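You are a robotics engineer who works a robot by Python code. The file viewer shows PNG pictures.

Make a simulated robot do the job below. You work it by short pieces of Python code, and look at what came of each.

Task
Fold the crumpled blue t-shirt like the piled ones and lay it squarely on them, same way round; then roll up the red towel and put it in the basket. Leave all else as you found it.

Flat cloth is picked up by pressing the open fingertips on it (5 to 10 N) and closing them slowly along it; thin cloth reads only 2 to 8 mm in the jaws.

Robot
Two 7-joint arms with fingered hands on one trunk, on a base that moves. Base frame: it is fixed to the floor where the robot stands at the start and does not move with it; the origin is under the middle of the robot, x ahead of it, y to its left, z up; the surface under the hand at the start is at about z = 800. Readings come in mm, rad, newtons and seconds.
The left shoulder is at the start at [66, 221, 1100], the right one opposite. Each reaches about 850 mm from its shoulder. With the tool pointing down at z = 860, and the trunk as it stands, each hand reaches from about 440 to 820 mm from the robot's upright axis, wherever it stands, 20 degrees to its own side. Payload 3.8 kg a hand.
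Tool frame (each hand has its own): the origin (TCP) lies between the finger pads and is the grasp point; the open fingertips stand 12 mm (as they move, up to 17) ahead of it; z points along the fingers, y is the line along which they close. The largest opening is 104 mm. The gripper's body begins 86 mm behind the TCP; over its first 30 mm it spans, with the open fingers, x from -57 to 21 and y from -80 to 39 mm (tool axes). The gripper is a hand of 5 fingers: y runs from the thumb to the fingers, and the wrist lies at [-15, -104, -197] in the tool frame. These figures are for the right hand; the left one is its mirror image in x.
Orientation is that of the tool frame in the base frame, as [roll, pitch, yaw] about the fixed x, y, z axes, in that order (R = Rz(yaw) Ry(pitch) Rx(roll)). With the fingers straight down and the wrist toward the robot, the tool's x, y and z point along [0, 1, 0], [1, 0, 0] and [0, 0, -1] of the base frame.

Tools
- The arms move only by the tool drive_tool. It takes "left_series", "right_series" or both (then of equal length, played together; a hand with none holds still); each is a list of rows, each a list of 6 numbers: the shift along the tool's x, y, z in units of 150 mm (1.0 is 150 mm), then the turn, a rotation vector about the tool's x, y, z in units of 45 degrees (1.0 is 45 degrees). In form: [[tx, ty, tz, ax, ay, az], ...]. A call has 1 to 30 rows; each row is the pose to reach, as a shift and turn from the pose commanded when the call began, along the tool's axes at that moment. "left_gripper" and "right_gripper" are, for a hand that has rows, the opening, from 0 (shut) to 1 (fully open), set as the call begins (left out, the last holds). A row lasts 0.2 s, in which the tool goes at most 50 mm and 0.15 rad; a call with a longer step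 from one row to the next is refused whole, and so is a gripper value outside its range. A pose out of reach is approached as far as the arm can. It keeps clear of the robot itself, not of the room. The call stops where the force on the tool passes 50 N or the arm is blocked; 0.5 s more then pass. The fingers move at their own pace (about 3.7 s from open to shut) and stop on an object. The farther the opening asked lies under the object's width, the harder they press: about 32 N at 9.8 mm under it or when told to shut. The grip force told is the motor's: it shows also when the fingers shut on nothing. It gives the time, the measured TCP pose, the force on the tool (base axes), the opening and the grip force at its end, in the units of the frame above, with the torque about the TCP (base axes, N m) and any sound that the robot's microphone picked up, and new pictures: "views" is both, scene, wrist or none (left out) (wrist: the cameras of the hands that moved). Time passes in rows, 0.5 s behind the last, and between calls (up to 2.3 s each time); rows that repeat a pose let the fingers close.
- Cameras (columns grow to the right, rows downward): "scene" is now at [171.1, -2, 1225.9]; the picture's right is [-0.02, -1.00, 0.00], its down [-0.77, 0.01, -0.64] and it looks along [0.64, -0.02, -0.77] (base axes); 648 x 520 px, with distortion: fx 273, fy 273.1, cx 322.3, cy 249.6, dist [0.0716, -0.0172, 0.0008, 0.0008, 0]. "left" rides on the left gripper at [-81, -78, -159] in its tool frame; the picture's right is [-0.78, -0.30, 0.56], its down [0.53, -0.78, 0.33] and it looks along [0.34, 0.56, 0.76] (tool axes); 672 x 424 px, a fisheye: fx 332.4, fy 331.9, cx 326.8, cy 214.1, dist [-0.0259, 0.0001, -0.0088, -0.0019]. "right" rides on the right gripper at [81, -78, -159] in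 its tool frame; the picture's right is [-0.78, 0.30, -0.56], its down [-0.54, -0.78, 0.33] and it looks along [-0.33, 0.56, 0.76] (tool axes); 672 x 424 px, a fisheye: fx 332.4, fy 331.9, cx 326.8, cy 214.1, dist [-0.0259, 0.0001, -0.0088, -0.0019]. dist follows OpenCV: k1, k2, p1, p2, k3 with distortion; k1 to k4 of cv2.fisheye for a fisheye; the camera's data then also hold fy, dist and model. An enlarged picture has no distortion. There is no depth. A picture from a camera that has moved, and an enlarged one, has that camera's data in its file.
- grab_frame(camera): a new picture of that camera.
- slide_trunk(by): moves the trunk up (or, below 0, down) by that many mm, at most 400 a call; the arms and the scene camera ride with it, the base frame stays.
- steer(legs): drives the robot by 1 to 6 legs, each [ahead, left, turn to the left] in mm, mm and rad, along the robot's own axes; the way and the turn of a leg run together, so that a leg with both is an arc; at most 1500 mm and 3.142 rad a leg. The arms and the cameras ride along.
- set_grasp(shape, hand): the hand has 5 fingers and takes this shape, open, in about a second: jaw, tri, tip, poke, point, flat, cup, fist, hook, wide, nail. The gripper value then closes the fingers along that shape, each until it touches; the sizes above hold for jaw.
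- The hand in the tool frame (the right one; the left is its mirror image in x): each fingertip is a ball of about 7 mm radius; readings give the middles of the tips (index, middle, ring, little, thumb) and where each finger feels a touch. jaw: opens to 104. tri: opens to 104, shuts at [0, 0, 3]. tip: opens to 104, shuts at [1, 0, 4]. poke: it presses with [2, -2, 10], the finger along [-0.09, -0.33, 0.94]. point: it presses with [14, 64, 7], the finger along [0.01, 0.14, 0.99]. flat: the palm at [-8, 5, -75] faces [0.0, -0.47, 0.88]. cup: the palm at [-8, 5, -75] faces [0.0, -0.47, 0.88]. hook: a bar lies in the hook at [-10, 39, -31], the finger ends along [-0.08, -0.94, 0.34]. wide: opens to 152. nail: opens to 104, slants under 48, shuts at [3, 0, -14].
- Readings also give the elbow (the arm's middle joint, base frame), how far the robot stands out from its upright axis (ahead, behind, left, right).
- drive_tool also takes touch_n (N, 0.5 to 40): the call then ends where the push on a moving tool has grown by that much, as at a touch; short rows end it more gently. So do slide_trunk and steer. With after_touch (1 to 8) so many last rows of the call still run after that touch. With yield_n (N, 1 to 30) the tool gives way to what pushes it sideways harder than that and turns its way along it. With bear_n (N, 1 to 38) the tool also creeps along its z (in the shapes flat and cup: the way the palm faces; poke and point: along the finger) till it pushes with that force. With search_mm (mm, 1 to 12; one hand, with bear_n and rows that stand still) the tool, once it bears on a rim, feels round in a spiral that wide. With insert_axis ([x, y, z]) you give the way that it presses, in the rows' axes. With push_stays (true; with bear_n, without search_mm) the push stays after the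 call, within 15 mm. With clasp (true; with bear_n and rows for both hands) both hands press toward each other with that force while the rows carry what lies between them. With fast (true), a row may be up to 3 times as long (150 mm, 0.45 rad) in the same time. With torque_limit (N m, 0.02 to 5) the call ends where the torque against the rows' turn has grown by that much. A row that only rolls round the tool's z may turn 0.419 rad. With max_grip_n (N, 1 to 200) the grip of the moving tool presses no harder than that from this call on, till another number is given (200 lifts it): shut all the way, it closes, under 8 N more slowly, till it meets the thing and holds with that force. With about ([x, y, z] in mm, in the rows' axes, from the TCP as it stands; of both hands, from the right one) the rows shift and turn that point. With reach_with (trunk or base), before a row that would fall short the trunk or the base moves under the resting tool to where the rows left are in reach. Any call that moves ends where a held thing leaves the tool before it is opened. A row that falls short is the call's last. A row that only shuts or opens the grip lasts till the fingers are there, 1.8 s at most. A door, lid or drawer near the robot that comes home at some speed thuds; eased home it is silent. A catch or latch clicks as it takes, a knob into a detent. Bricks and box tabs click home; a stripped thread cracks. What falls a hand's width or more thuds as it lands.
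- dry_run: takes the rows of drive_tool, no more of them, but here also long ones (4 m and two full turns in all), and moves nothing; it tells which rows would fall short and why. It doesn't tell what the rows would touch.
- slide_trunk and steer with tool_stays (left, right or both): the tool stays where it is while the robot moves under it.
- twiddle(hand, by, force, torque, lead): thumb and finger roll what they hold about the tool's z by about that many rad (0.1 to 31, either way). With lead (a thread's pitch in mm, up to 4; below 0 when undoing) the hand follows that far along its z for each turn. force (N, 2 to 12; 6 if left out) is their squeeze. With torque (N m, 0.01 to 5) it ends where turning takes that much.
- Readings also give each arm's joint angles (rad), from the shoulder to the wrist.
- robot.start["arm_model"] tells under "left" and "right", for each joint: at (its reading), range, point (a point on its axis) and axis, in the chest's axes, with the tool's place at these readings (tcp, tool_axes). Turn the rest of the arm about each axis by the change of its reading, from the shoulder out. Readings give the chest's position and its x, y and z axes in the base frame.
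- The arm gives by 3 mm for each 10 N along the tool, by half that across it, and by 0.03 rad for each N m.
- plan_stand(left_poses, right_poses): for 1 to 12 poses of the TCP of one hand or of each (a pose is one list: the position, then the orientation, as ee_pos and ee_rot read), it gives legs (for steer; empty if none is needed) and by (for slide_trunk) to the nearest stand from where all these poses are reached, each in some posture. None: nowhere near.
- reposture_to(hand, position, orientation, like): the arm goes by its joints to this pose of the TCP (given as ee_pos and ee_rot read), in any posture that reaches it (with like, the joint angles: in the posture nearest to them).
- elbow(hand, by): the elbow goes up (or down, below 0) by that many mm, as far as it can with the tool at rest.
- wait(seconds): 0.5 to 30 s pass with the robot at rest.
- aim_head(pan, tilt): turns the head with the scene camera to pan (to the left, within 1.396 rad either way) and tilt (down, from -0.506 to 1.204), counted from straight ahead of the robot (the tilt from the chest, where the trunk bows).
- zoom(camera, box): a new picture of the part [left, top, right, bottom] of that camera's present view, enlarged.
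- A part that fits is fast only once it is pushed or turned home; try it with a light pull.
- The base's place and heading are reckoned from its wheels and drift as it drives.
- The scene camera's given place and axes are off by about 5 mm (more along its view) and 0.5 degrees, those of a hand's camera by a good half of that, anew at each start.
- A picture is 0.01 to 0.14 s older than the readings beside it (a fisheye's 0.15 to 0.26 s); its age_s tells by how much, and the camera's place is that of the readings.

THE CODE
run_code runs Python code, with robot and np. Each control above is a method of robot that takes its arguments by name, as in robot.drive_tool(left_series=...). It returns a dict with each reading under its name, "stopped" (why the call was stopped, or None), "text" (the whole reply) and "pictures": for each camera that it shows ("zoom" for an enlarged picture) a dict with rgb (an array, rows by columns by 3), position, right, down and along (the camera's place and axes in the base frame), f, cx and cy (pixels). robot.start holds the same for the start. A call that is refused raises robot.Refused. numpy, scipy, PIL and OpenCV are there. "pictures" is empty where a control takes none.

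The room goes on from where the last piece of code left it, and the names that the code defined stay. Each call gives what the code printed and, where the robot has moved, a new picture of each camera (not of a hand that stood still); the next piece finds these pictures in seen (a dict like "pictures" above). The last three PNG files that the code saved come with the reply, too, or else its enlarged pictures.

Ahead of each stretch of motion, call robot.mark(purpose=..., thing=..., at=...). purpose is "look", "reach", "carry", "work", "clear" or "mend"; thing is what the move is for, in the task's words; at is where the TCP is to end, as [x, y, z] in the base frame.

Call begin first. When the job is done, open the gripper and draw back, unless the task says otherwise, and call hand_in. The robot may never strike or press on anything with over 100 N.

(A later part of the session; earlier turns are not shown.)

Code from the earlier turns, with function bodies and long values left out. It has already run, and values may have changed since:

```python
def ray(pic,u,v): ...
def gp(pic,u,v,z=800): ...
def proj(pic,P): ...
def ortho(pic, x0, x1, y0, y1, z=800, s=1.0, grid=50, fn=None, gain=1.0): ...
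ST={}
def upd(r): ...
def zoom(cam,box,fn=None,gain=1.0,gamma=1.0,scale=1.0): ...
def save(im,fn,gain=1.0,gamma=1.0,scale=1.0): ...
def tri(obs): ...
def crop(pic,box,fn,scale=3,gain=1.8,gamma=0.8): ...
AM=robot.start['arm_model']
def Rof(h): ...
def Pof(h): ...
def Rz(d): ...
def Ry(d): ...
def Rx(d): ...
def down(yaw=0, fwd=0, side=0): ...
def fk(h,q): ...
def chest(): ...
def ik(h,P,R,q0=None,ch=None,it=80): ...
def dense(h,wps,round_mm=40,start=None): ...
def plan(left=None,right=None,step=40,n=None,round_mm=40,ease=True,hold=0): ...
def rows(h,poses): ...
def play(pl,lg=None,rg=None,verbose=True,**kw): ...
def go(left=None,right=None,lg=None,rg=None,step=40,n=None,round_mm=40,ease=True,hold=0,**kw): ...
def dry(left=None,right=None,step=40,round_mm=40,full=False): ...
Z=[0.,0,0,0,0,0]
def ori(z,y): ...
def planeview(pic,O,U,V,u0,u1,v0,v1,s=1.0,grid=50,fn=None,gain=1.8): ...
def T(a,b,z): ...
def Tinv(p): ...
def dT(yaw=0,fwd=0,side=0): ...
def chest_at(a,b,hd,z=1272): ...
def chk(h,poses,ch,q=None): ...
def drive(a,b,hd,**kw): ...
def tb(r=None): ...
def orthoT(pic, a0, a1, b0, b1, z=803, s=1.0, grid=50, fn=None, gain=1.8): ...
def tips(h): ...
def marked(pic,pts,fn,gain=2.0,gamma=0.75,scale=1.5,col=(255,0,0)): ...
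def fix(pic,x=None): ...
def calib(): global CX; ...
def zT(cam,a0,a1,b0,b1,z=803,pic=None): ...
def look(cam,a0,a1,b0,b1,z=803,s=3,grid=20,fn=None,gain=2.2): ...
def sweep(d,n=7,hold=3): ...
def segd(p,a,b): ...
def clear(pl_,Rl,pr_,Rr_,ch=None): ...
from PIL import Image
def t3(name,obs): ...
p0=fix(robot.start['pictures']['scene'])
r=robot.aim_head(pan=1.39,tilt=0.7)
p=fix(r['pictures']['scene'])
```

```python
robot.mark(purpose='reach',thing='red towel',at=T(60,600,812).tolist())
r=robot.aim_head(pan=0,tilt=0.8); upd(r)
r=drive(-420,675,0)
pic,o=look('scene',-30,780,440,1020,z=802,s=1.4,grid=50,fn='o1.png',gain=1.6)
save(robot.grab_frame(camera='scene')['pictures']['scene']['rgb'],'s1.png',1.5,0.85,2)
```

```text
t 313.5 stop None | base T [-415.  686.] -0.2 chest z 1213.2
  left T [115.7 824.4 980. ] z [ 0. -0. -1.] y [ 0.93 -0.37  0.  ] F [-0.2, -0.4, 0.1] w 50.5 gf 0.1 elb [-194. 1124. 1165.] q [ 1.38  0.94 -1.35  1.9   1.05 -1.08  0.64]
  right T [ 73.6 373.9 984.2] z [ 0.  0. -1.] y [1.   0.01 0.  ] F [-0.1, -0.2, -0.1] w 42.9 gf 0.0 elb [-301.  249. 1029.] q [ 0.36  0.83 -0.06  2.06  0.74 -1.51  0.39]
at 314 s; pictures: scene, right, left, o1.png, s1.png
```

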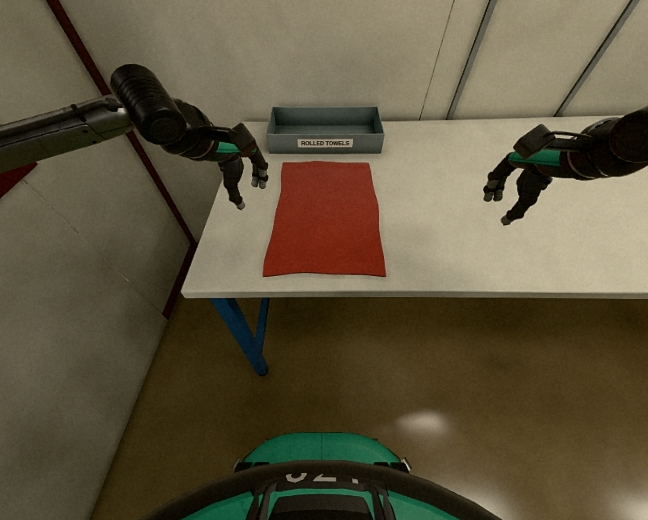

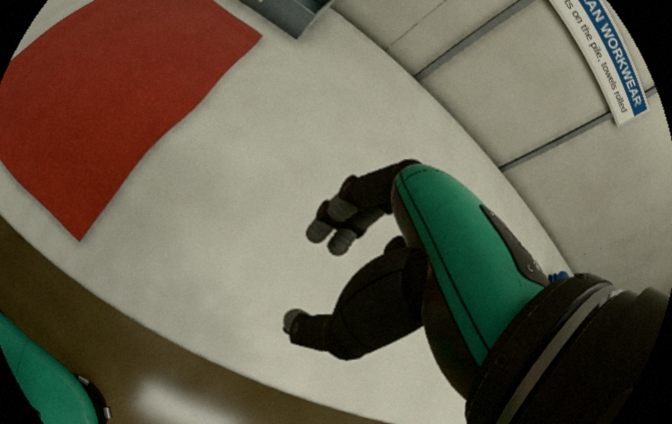

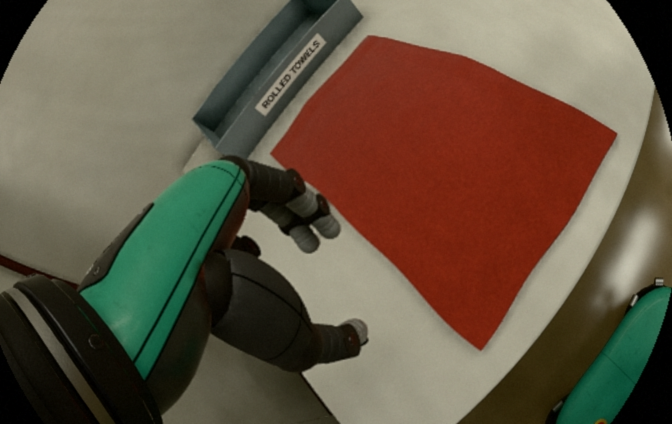

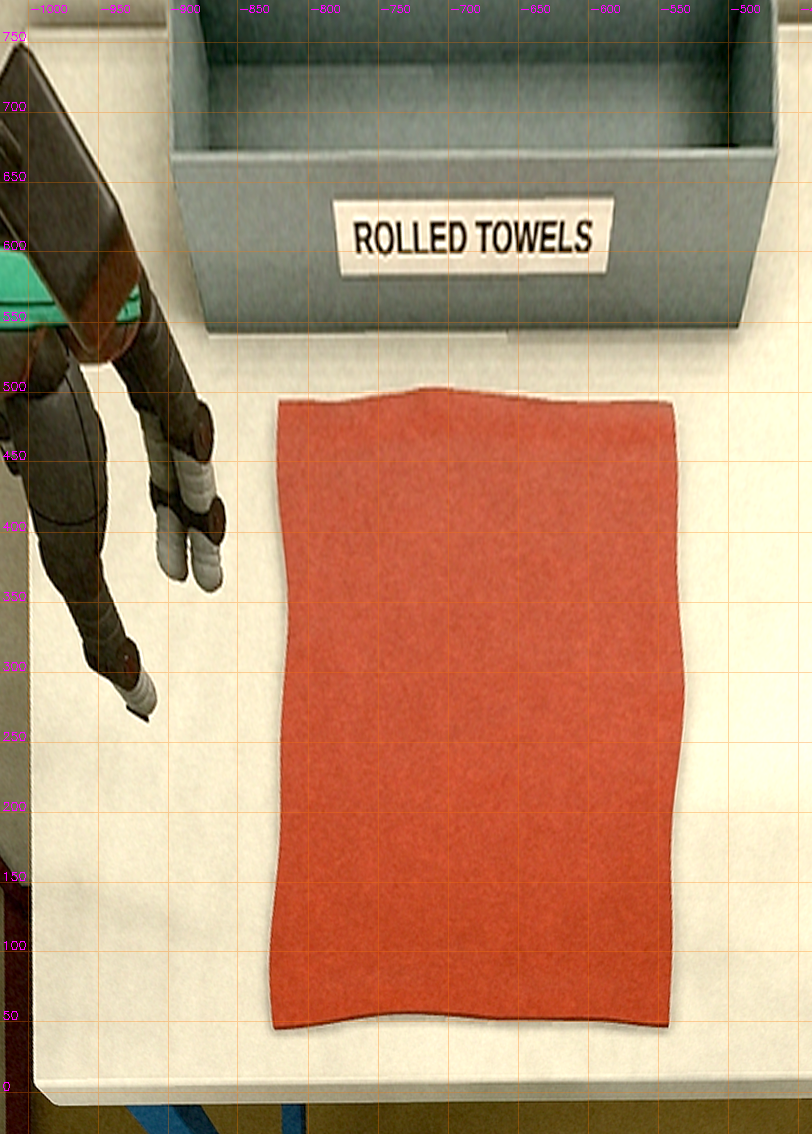

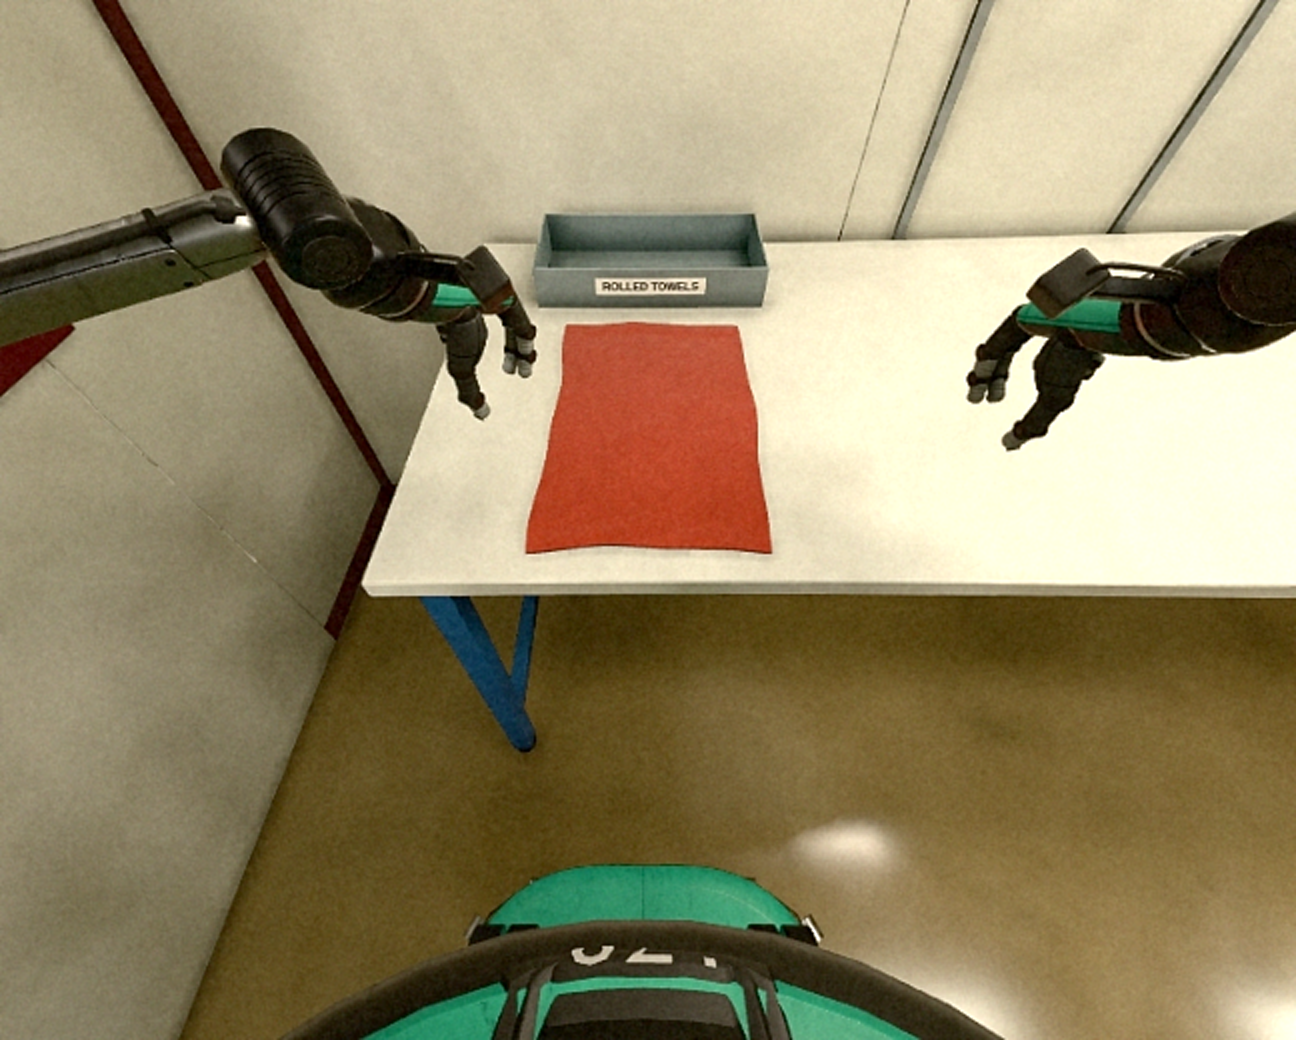

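```python
ps,o1=look('scene',-10,160,510,860,z=802,s=3,grid=20,gain=1.6)
pl_,o2=look('left',-10,160,510,860,z=802,s=3,grid=20,gain=1.6)
pr_,o3=look('right',-10,160,510,860,z=802,s=3,grid=20,gain=1.6)
Image.fromarray(np.vstack([np.array(o1),np.array(o2),np.array(o3)])).save('o1.png')
zoom('scene',[340,250,400,298],'zs.png',gain=1.6,scale=1.6)
print(ST['left_fingertips'],ST['right_fingertips'])
```

```text
[[-9.0, 32.1, 4.1], [9.4, 31.7, 4.2], [25.5, -6.6, -55.3], [35.8, -7.9, -61.4], [0.0, -33.4, 3.0]] [[8.6, 28.2, 3.8], [-8.9, 29.2, 4.3], [-25.1, -6.3, -54.8], [-36.2, -8.9, -62.3], [0.5, -29.9, 3.1]]
at 314 s; pictures: o1.png, zs.png
```

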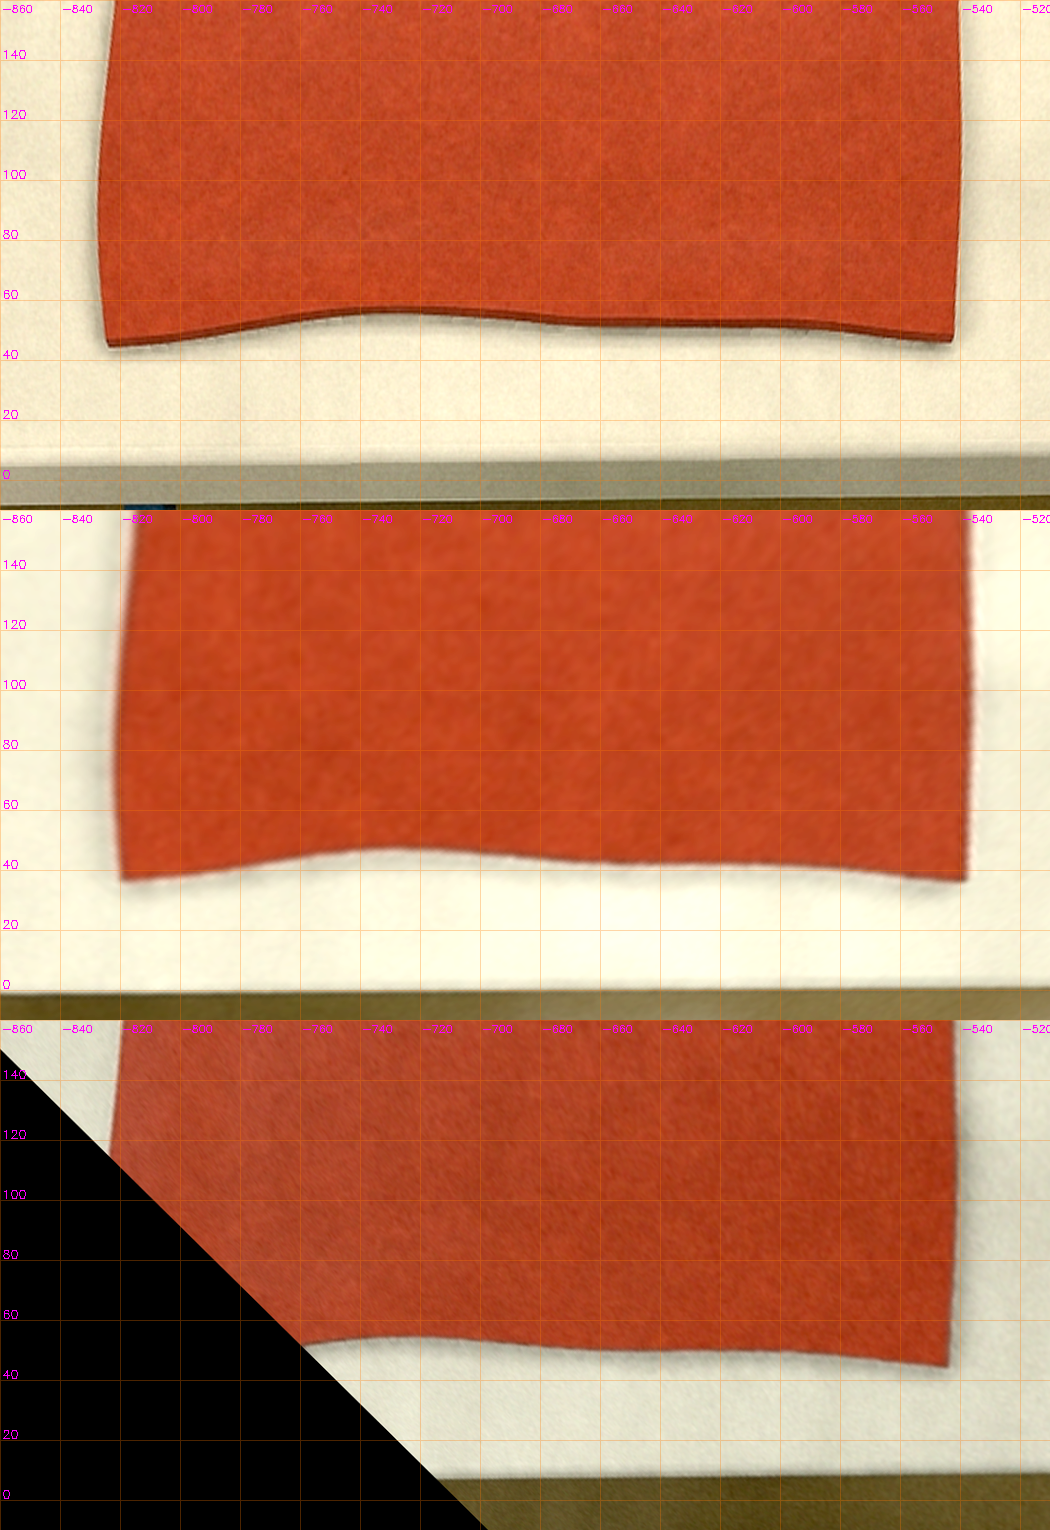

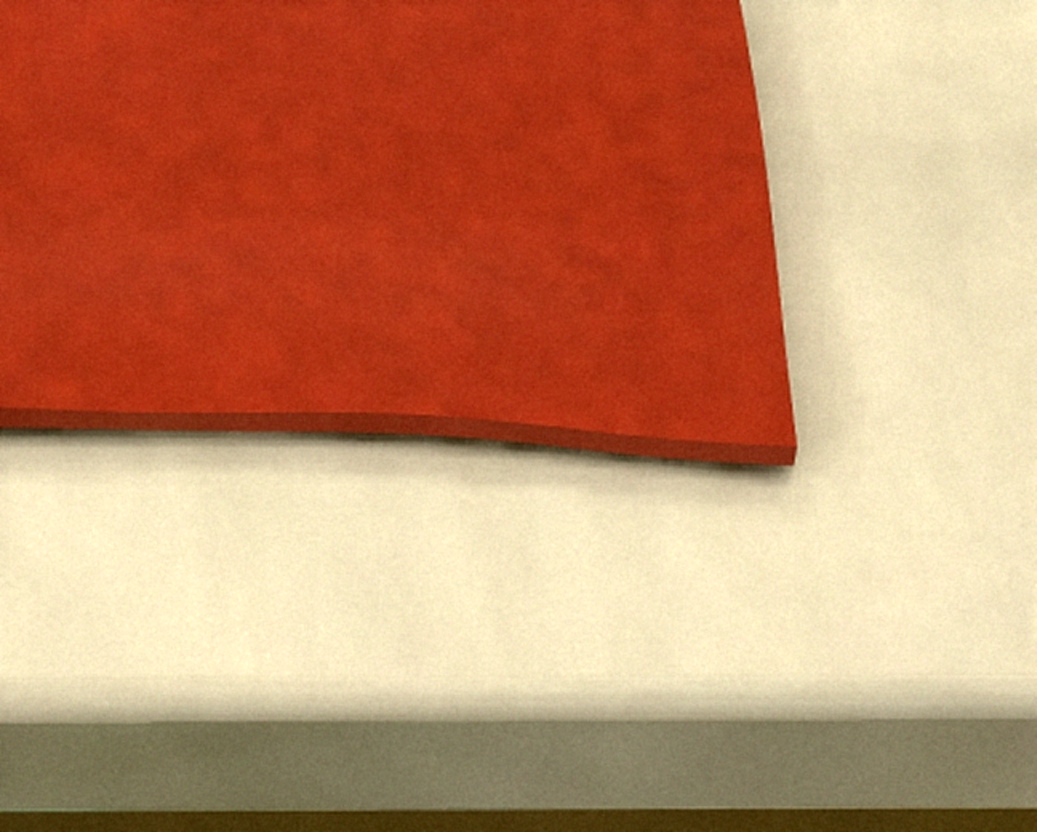

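```python
RL=lambda f,y=15,s=6: dT(-y,f,-s)
RR=lambda f,y=15,s=6: dT(y,f,s)
def camgap(pl_,Rl,pr_,Rr_): return np.linalg.norm(pl_+Rl@np.array([-81,-78,-159.])-pr_-Rr_@np.array([81,-78,-159.]))
print(camgap(T(57,769,812),RL(5),T(62,594,812),RR(5)),camgap(T(57,769,812),RL(-25),T(62,594,812),RR(-25)),camgap(T(57,769,812),RL(-25,15,15),T(62,594,812),RR(-25,15,15)))
wl=[(T(62,772,880),RL(5)),(T(57,769,826),RL(5))]
wr=[(T(63,585,880),RR(5)),(T(62,594,826),RR(5))]
d=dry(wl,wr,40)
if 'every row is in reach' in d['text']:
    robot.mark(purpose='reach',thing='red towel',at=T(62,594,812).tolist())
    r=go(left=wl,right=wr,lg=0.28,rg=0.28,step=36,verbose=False); tb(r)
def both(fn='h.png',box=(200,130,470,400),gain=1.7):
    ims=[]
    for h in('left','right'):
        b=list(box)
        if h=='right': b=[654-box[2],box[1],654-box[0],box[3]]
        p=zoom(h,b); ims.append((255*np.clip(p['rgb']/255*gain,0,1)**0.9).astype(np.uint8)); HP[h]=p
    Image.fromarray(np.hstack(ims)).save(fn)
HP={}
both()
pl_,o2=look('left',-10,130,640,860,z=803,s=3,grid=20,gain=1.6)
pr_,o3=look('right',-10,130,510,730,z=803,s=3,grid=20,gain=1.6)
Image.fromarray(np.hstack([np.array(o2),np.array(o3)])).save('o1.png')
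for h in('left','right'): print(h,[Tinv(t).round(1) for t in tips(h)[[0,1,4]]])
```

```text
99.3486731619129 51.87401457422975 101.8832006658628
dry 10 rows: every row is in reach
left fingertips at the last pose, as now bent (base frame): [[327.0, 356.0, 826.0], [330.0, 373.0, 824.0], [292.0, 404.0, 877.0], [293.0, 416.0, 883.0], [265.0, 378.0, 820.0]]
right fingertips at the last pose, as now bent (base frame): [[336.0, 214.0, 825.0], [342.0, 198.0, 824.0], [310.0, 164.0, 877.0], [312.0, 153.0, 883.0], [283.0, 188.0, 820.0]]
t 316.2 stop None | base T [-415.  686.] -0.2 chest z 1213.7
  left T [ 56.8 769.8 825.4] z [ 0.06 -0.12 -0.99] y [ 0.96 -0.26  0.09] F [0.1, -0.3, 0.3] w 28.9 gf 0.1 elb [-213. 1111. 1089.] q [ 1.02  0.87 -1.47  1.96  0.43 -0.88  1.16]
  right T [ 62.  594.4 825.8] z [ 0.05  0.12 -0.99] y [0.96 0.26 0.09] F [-0.1, -0.4, 0.0] w 30.0 gf 0.2 elb [-309.  339.  956.] q [ 0.27  0.49 -0.55  1.95  0.33 -1.11  0.46]
left [array([ 76.1, 755.5, 823.8]), array([ 80.3, 772.3, 822.8]), array([ 34.9, 775.6, 819.5])]
right [array([ 80.3, 607.8, 824.2]), array([ 85.6, 591.8, 822.6]), array([ 42.2, 587.8, 820.9])]
at 316 s; pictures: scene, right, left, h.png, o1.png
```

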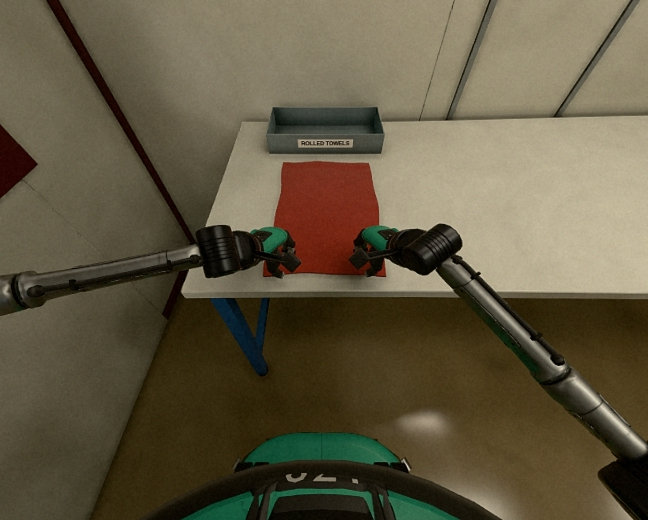

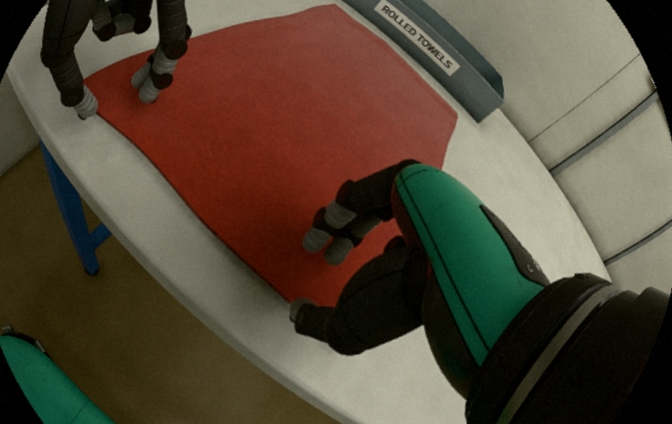

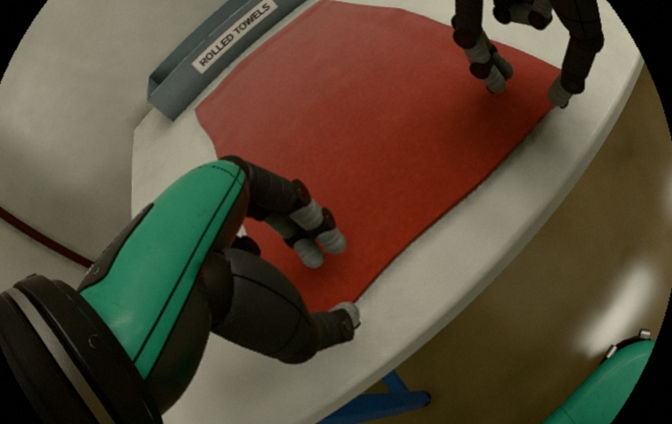

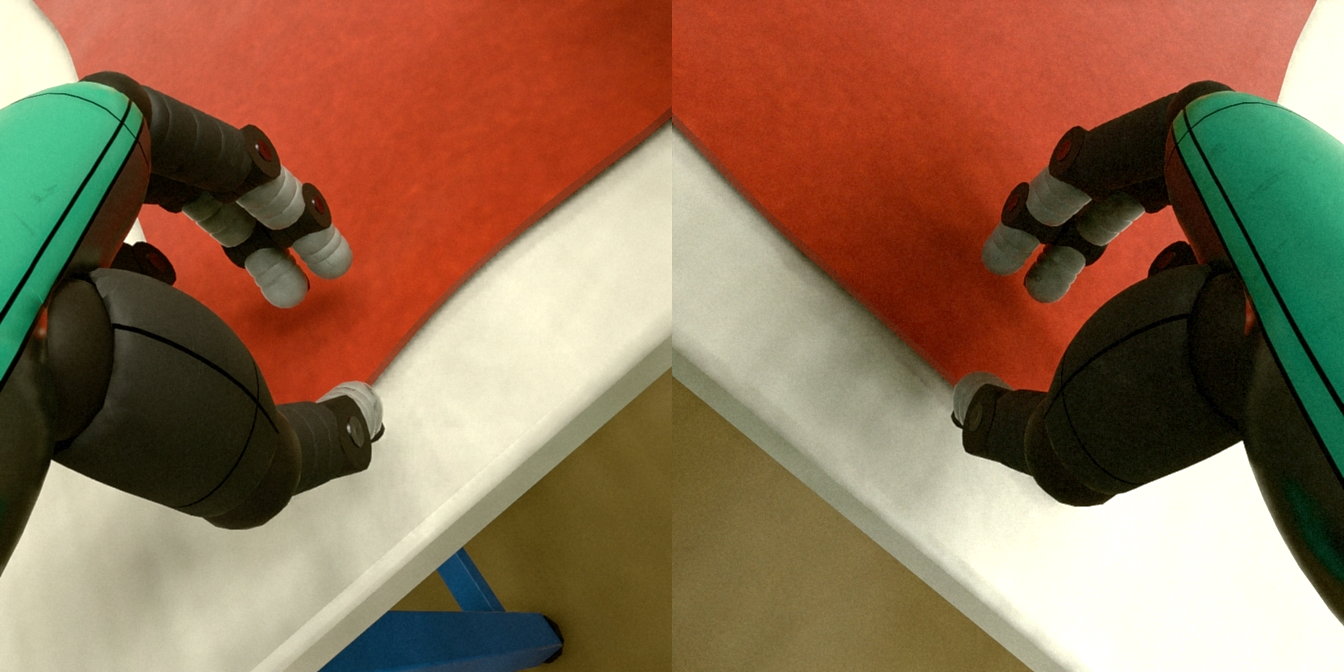

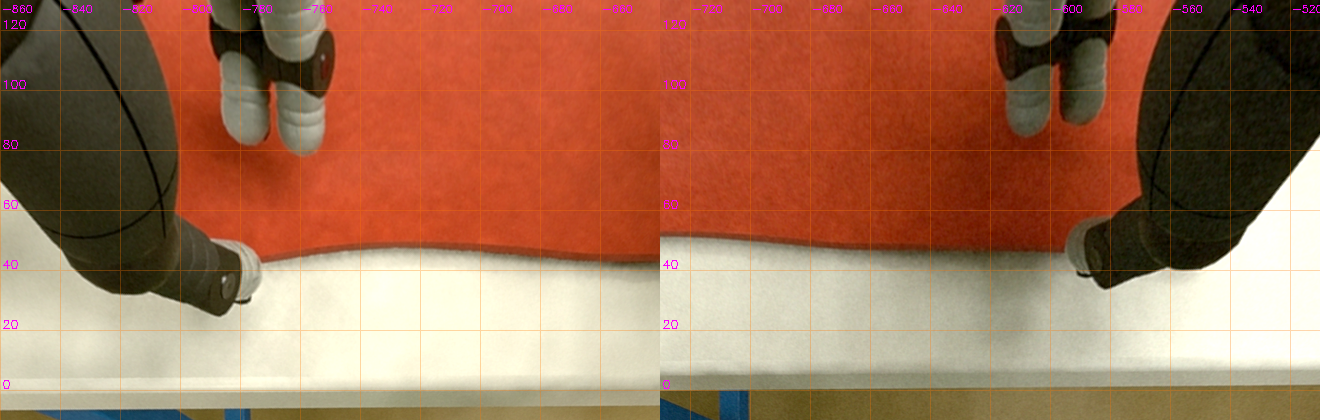

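```python
robot.mark(purpose='reach',thing='red towel',at=T(59,594,811).tolist())
r=go(left=[(T(56,769,814),RL(5))],right=[(T(58.5,594,814),RR(5))],n=3,ease=False,touch_n=4,verbose=False); tb(r)
r=robot.drive_tool(left_series=[Z]*5,right_series=[Z]*5,bear_n=5); upd(r); tb(r)
print(r.get('left_touch'),r.get('right_touch'))
both('h0.png',(260,200,400,350))
r=robot.drive_tool(left_series=sweep(4,5,3),right_series=sweep(4,5,3),left_gripper=0,right_gripper=0,bear_n=5); upd(r); tb(r)
print(r.get('left_touch'),r.get('right_touch'),r['left_fingertips'],r['right_fingertips'])
both('h.png',(260,200,400,350))
a=zoom('left',[440,20,620,160]); b=zoom('right',[34,20,214,160])
Image.fromarray(np.clip(np.hstack([b['rgb'],a['rgb']])*1.7,0,255).astype(np.uint8)).save('x.png')
```

```text
t 317.1 stop None | base T [-415.  686.] -0.2 chest z 1213.6
  left T [ 56.2 768.4 814.5] z [ 0.06 -0.13 -0.99] y [ 0.96 -0.25  0.09] F [-0.2, -0.3, -0.1] w 28.9 gf 0.1 elb [-214. 1109. 1083.] q [ 0.99  0.86 -1.47  1.94  0.4  -0.87  1.18]
  right T [ 58.5 594.4 814.4] z [ 0.06  0.12 -0.99] y [0.96 0.26 0.09] F [0.0, 0.1, 0.1] w 30.0 gf 0.0 elb [-315.  339.  954.] q [ 0.25  0.49 -0.55  1.94  0.31 -1.08  0.46]
t 318.6 stop None | base T [-415.  686.] -0.2 chest z 1213.7
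  left T [ 56.6 767.9 813.2] z [ 0.06 -0.13 -0.99] y [ 0.96 -0.25  0.09] F [-1.1, 1.2, 6.2] w 27.4 gf 0.0 elb [-213. 1107. 1082.] q [ 0.99  0.85 -1.47  1.93  0.39 -0.86  1.18]
  right T [ 58.5 594.1 812.9] z [ 0.06  0.12 -0.99] y [0.96 0.26 0.09] F [0.1, -0.6, 5.5] w 28.5 gf 0.0 elb [-315.  340.  954.] q [ 0.25  0.49 -0.55  1.93  0.31 -1.07  0.46]
   | left_touch: [-, -, -, -, [5.1, -25.1, 10.9]]
   | right_touch: [-, -, -, -, [-2.5, -23.9, 12.6]]
[None, None, None, None, [5.1, -25.1, 10.9]] [None, None, None, None, [-2.5, -23.9, 12.6]]
t 320.9 stop stopped in row 2 (left hand): the held thing left the tool; the commanded pose is now the measured one | base T [-415.  686.] -0.2 chest z 1213.7
  left T [ 57.8 768.  812. ] z [ 0.06 -0.13 -0.99] y [ 0.96 -0.25  0.09] F [-0.3, 0.8, 4.8] w 0.0 gf 0.2 elb [-215. 1106. 1081.] q [ 0.99  0.85 -1.46  1.92  0.39 -0.86  1.18]
  right T [ 59.8 596.3 813.3] z [ 0.06  0.13 -0.99] y [0.96 0.25 0.09] F [0.2, 0.5, 2.0] w 0.0 gf 31.9 elb [-315.  342.  953.] q [ 0.24  0.48 -0.55  1.93  0.3  -1.07  0.47]
None None [[-9.9, 3.3, 5.0], [9.6, 3.4, 2.0], [25.5, -6.6, -55.3], [35.9, -7.9, -62.6], [-1.2, 3.5, 0.9]] [[9.0, 5.2, 4.5], [-8.5, 9.6, 2.6], [-24.1, -7.2, -60.6], [-35.9, -7.8, -67.2], [-1.2, -5.2, 3.6]]
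at 321 s; pictures: scene, right, left, h0.png, h.png, x.png
```

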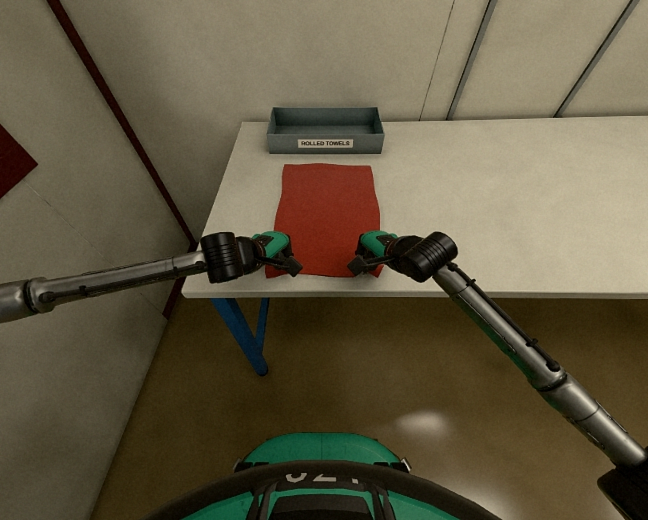

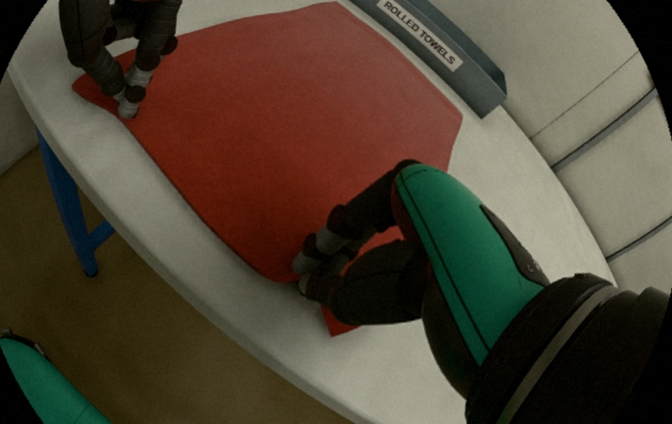

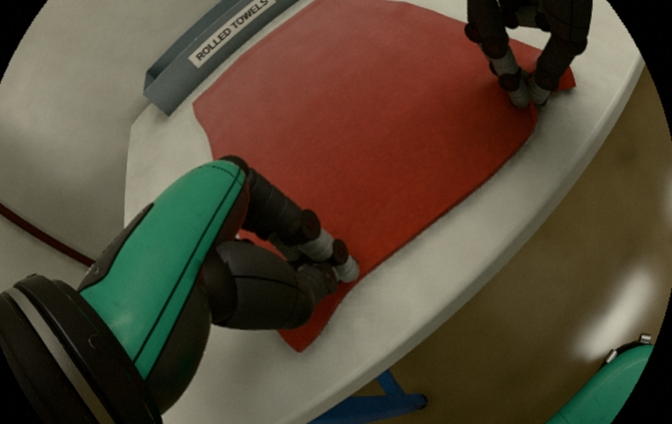

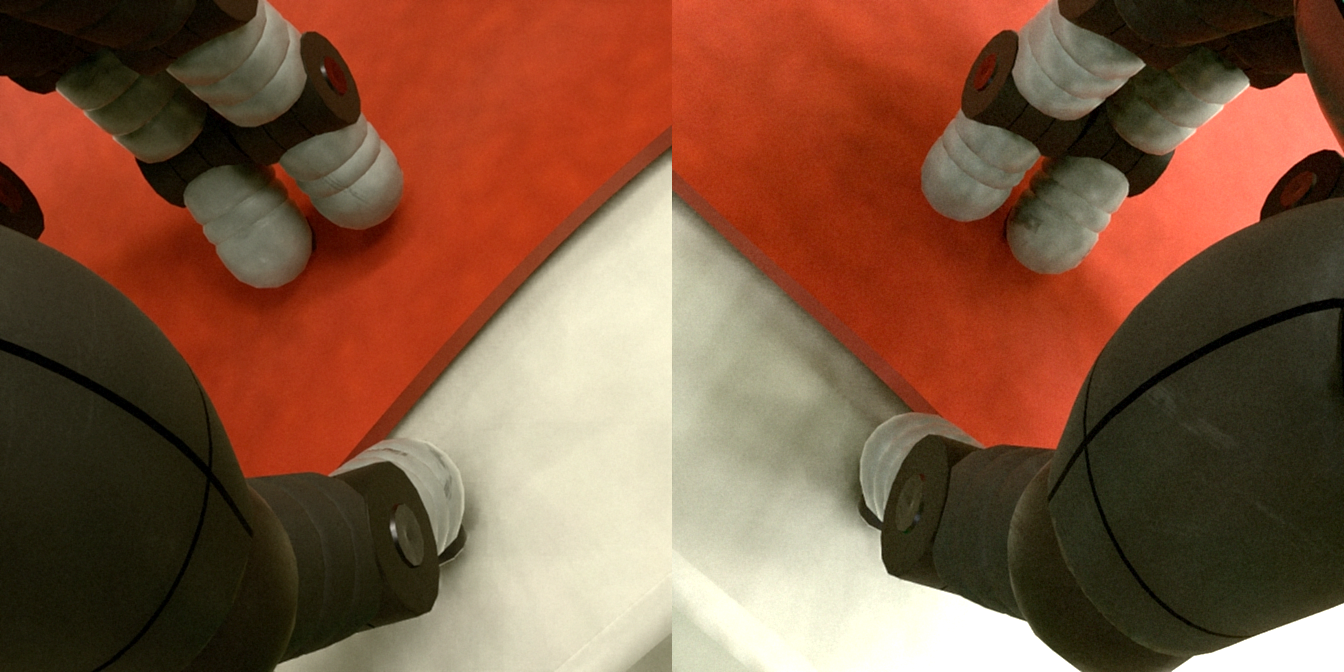

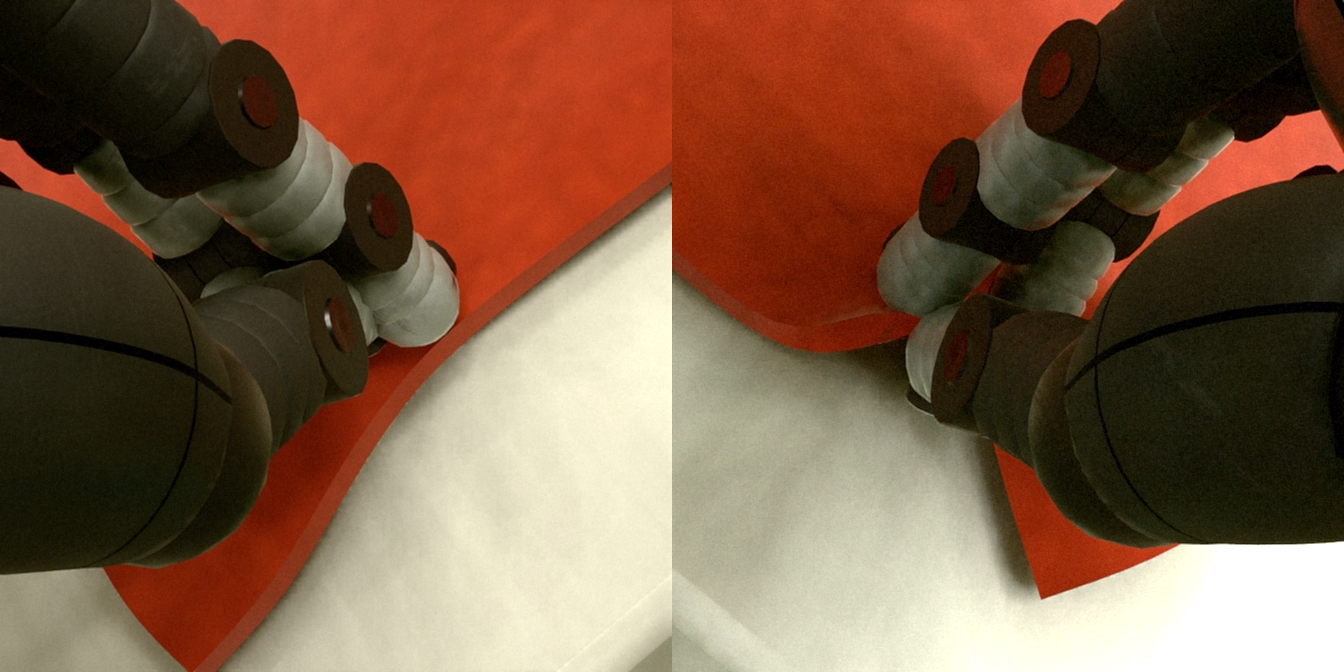

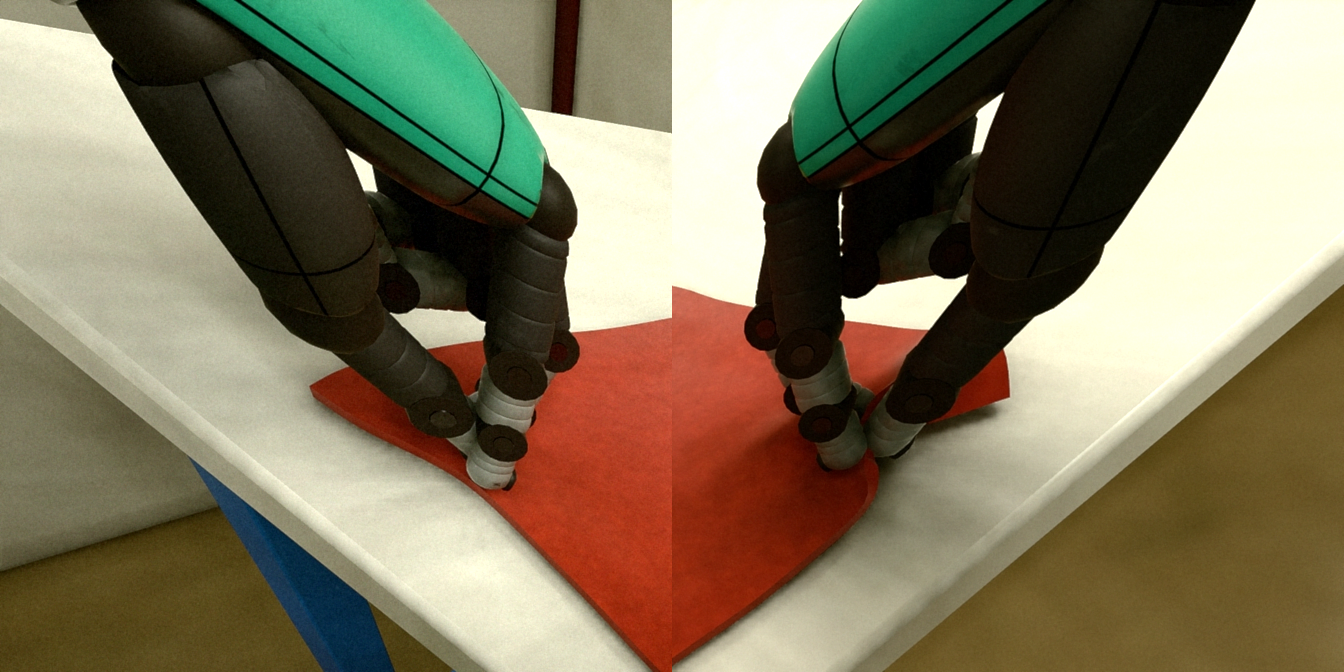

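```python
pl_,o2=look('left',-10,130,640,860,z=802,s=3,grid=20,gain=1.6)
pr_,o3=look('right',-10,130,640,860,z=802,s=3,grid=20,gain=1.6)
Image.fromarray(np.hstack([np.array(o2),np.array(o3)])).save('o1.png')
for h in('left','right'): print(h,[Tinv(t).round(1) for t in tips(h)[[0,1,4]]])
```

```text
left [array([ 58.7, 757. , 808.4]), array([ 63.7, 776.1, 809.3]), array([ 60.9, 765.8, 811.6])]
right [array([ 62.7, 606.8, 810.3]), array([ 71.4, 590.9, 810.7]), array([ 55.3, 594.3, 809.1])]
at 321 s; pictures: o1.png
```

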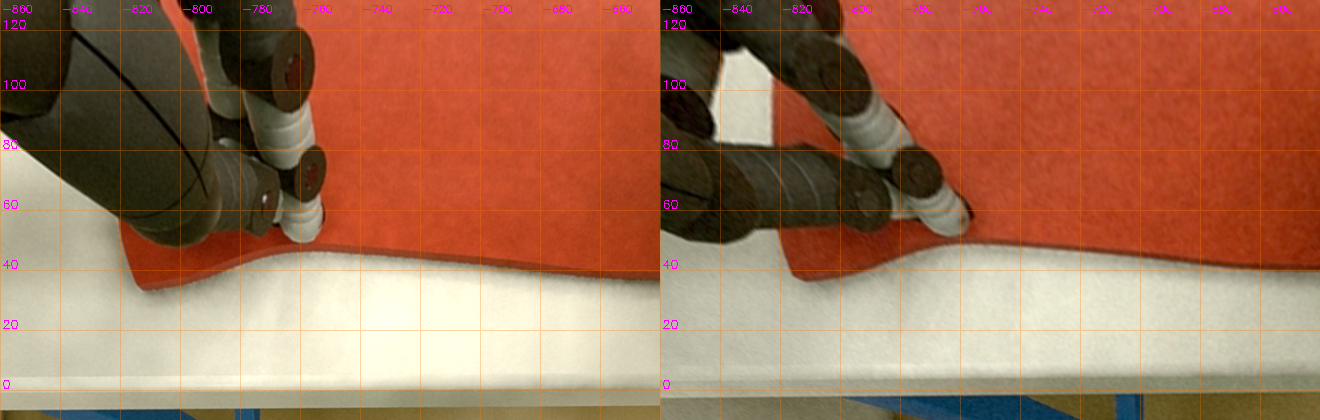

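```python
robot.mark(purpose='mend',thing='red towel',at=T(55,769,812).tolist())
r=go(left=[(T(58,768,824),RL(5)),(T(55.5,769,824),RL(5))],lg=0.33,n=7,ease=False,round_mm=2,verbose=False); tb(r)
pl_,o2=look('left',-10,130,640,860,z=802,s=3,grid=20,gain=1.6)
pr_,o3=look('right',-10,130,640,860,z=802,s=3,grid=20,gain=1.6)
Image.fromarray(np.hstack([np.array(o2),np.array(o3)])).save('o1.png')
for h in('left','right'): print(h,[Tinv(t).round(1) for t in tips(h)[[0,1,4]]])
```

```text
t 322.7 stop None | base T [-415.  686.] -0.2 chest z 1213.7
  left T [ 55.5 768.6 822.7] z [ 0.06 -0.12 -0.99] y [ 0.96 -0.26  0.09] F [0.0, -0.2, -0.2] w 33.8 gf 0.1 elb [-214. 1110. 1085.] q [ 1.    0.87 -1.46  1.96  0.41 -0.88  1.17]
  right T [ 59.9 595.8 813.2] z [ 0.06  0.13 -0.99] y [0.96 0.25 0.09] F [0.1, 0.4, 2.3] w 0.0 gf 31.6 elb [-315.  342.  953.] q [ 0.24  0.49 -0.55  1.93  0.3  -1.07  0.47]
left [array([ 76.4, 753.4, 821.3]), array([ 81.4, 770.5, 819.7]), array([ 31.9, 775. , 817.1])]
right [array([ 61.9, 605.2, 810.8]), array([ 72.9, 589.3, 810. ]), array([ 55.6, 593.7, 808.9])]
at 323 s; pictures: scene, left, o1.png
```

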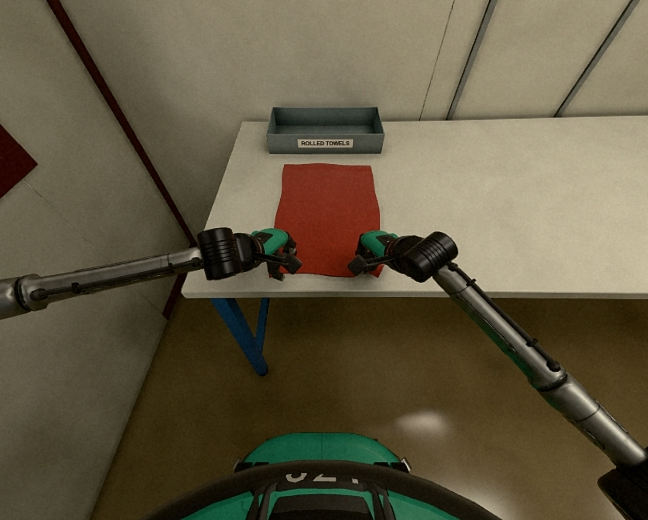

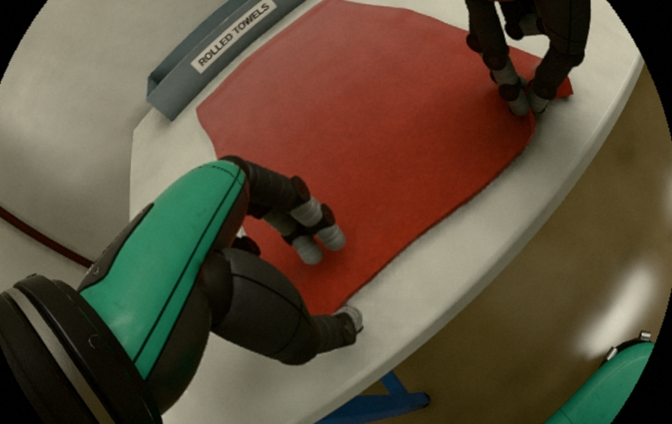

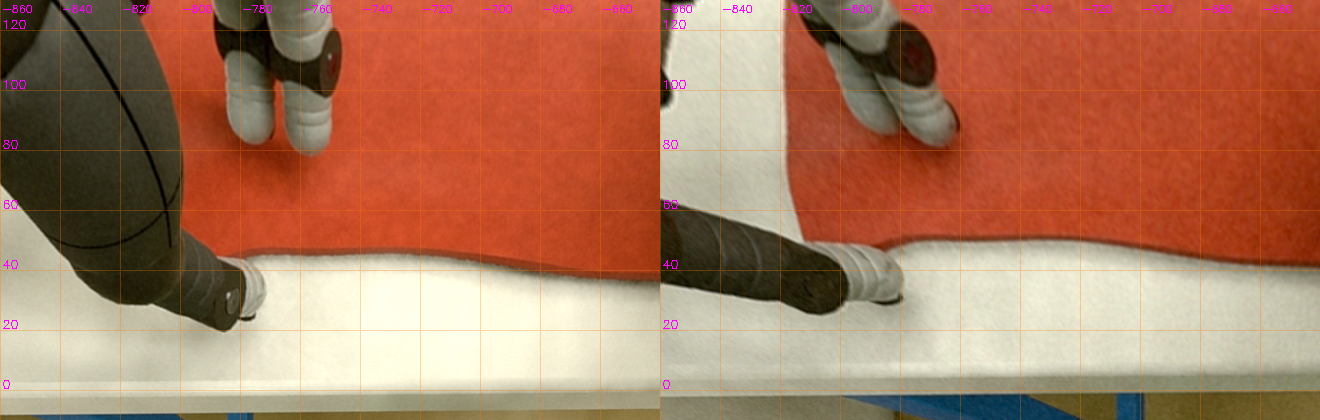

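```python
r=go(left=[(T(60.5,769,813.5),RL(4))],n=3,ease=False,touch_n=4,verbose=False)
r=robot.drive_tool(left_series=[Z]*4,bear_n=7); upd(r); tb(r)
print(r.get('left_touch'),[Tinv(t).round(1) for t in tips('left')[[0,1,4]]])
p0,R0_=Pof('left'),Rof('left'); yh=R0_[:,1].copy(); yh[2]=0; yh/=np.linalg.norm(yh)
ps=[(p0-yh*d,RL(f)) for d,f in zip([2.5,5,7.5,10,12,13,13,13],[5,6,7.5,9.5,12,13,13,13])]
r=robot.drive_tool(left_series=rows('left',ps),left_gripper=0,bear_n=7); upd(r); tb(r)
print(r.get('left_touch'),r['left_fingertips'])
both('h.png',(260,200,400,350))
def cross(fn='x.png',box=(440,20,620,160),gain=1.7):
    a=zoom('left',list(box)); b=zoom('right',[654-box[2],box[1],654-box[0],box[3]]); HP['xl']=a; HP['xr']=b
    Image.fromarray(np.clip(np.hstack([b['rgb'],a['rgb']])*gain,0,255).astype(np.uint8)).save(fn)
cross()
```

```text
t 324.9 stop None | base T [-415.  686.] -0.2 chest z 1213.7
  left T [ 60.4 768.8 812.7] z [ 0.04 -0.12 -0.99] y [ 0.96 -0.26  0.07] F [-1.0, 1.0, 6.7] w 33.8 gf 0.2 elb [-211. 1104. 1082.] q [ 1.    0.84 -1.46  1.91  0.44 -0.87  1.14]
  right T [ 59.7 595.8 813.2] z [ 0.06  0.13 -0.99] y [0.96 0.25 0.09] F [0.4, 0.6, 1.9] w 0.0 gf 31.9 elb [-315.  342.  953.] q [ 0.24  0.49 -0.55  1.93  0.3  -1.07  0.47]
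   | left_touch: [-, -, -, -, [5.0, -27.1, 11.7]]
[None, None, None, None, [5.0, -27.1, 11.7]] [array([ 81.2, 753.7, 810.8]), array([ 86.1, 770.7, 809.2]), array([ 36.6, 775.3, 807.5])]
t 327.1 stop None | base T [-415.  686.] -0.2 chest z 1213.6
  left T [ 48.2 770.9 812.1] z [ 0.19 -0.16 -0.97] y [ 0.94 -0.26  0.23] F [-0.5, -1.3, 5.1] w 0.0 gf 31.8 elb [-239. 1119. 1070.] q [ 0.86  0.91 -1.43  2.    0.11 -0.8   1.31]
  right T [ 59.7 595.8 813.1] z [ 0.06  0.13 -0.99] y [0.96 0.25 0.09] F [-0.2, 1.0, 1.9] w 0.0 gf 31.7 elb [-315.  342.  953.] q [ 0.24  0.49 -0.55  1.93  0.3  -1.07  0.47]
None [[-9.2, -3.0, 1.8], [8.1, 6.6, 4.3], [25.2, -7.7, -57.5], [36.7, -7.8, -64.4], [1.0, 2.7, 0.4]]
at 327 s; pictures: scene, left, h.png, x.png
```

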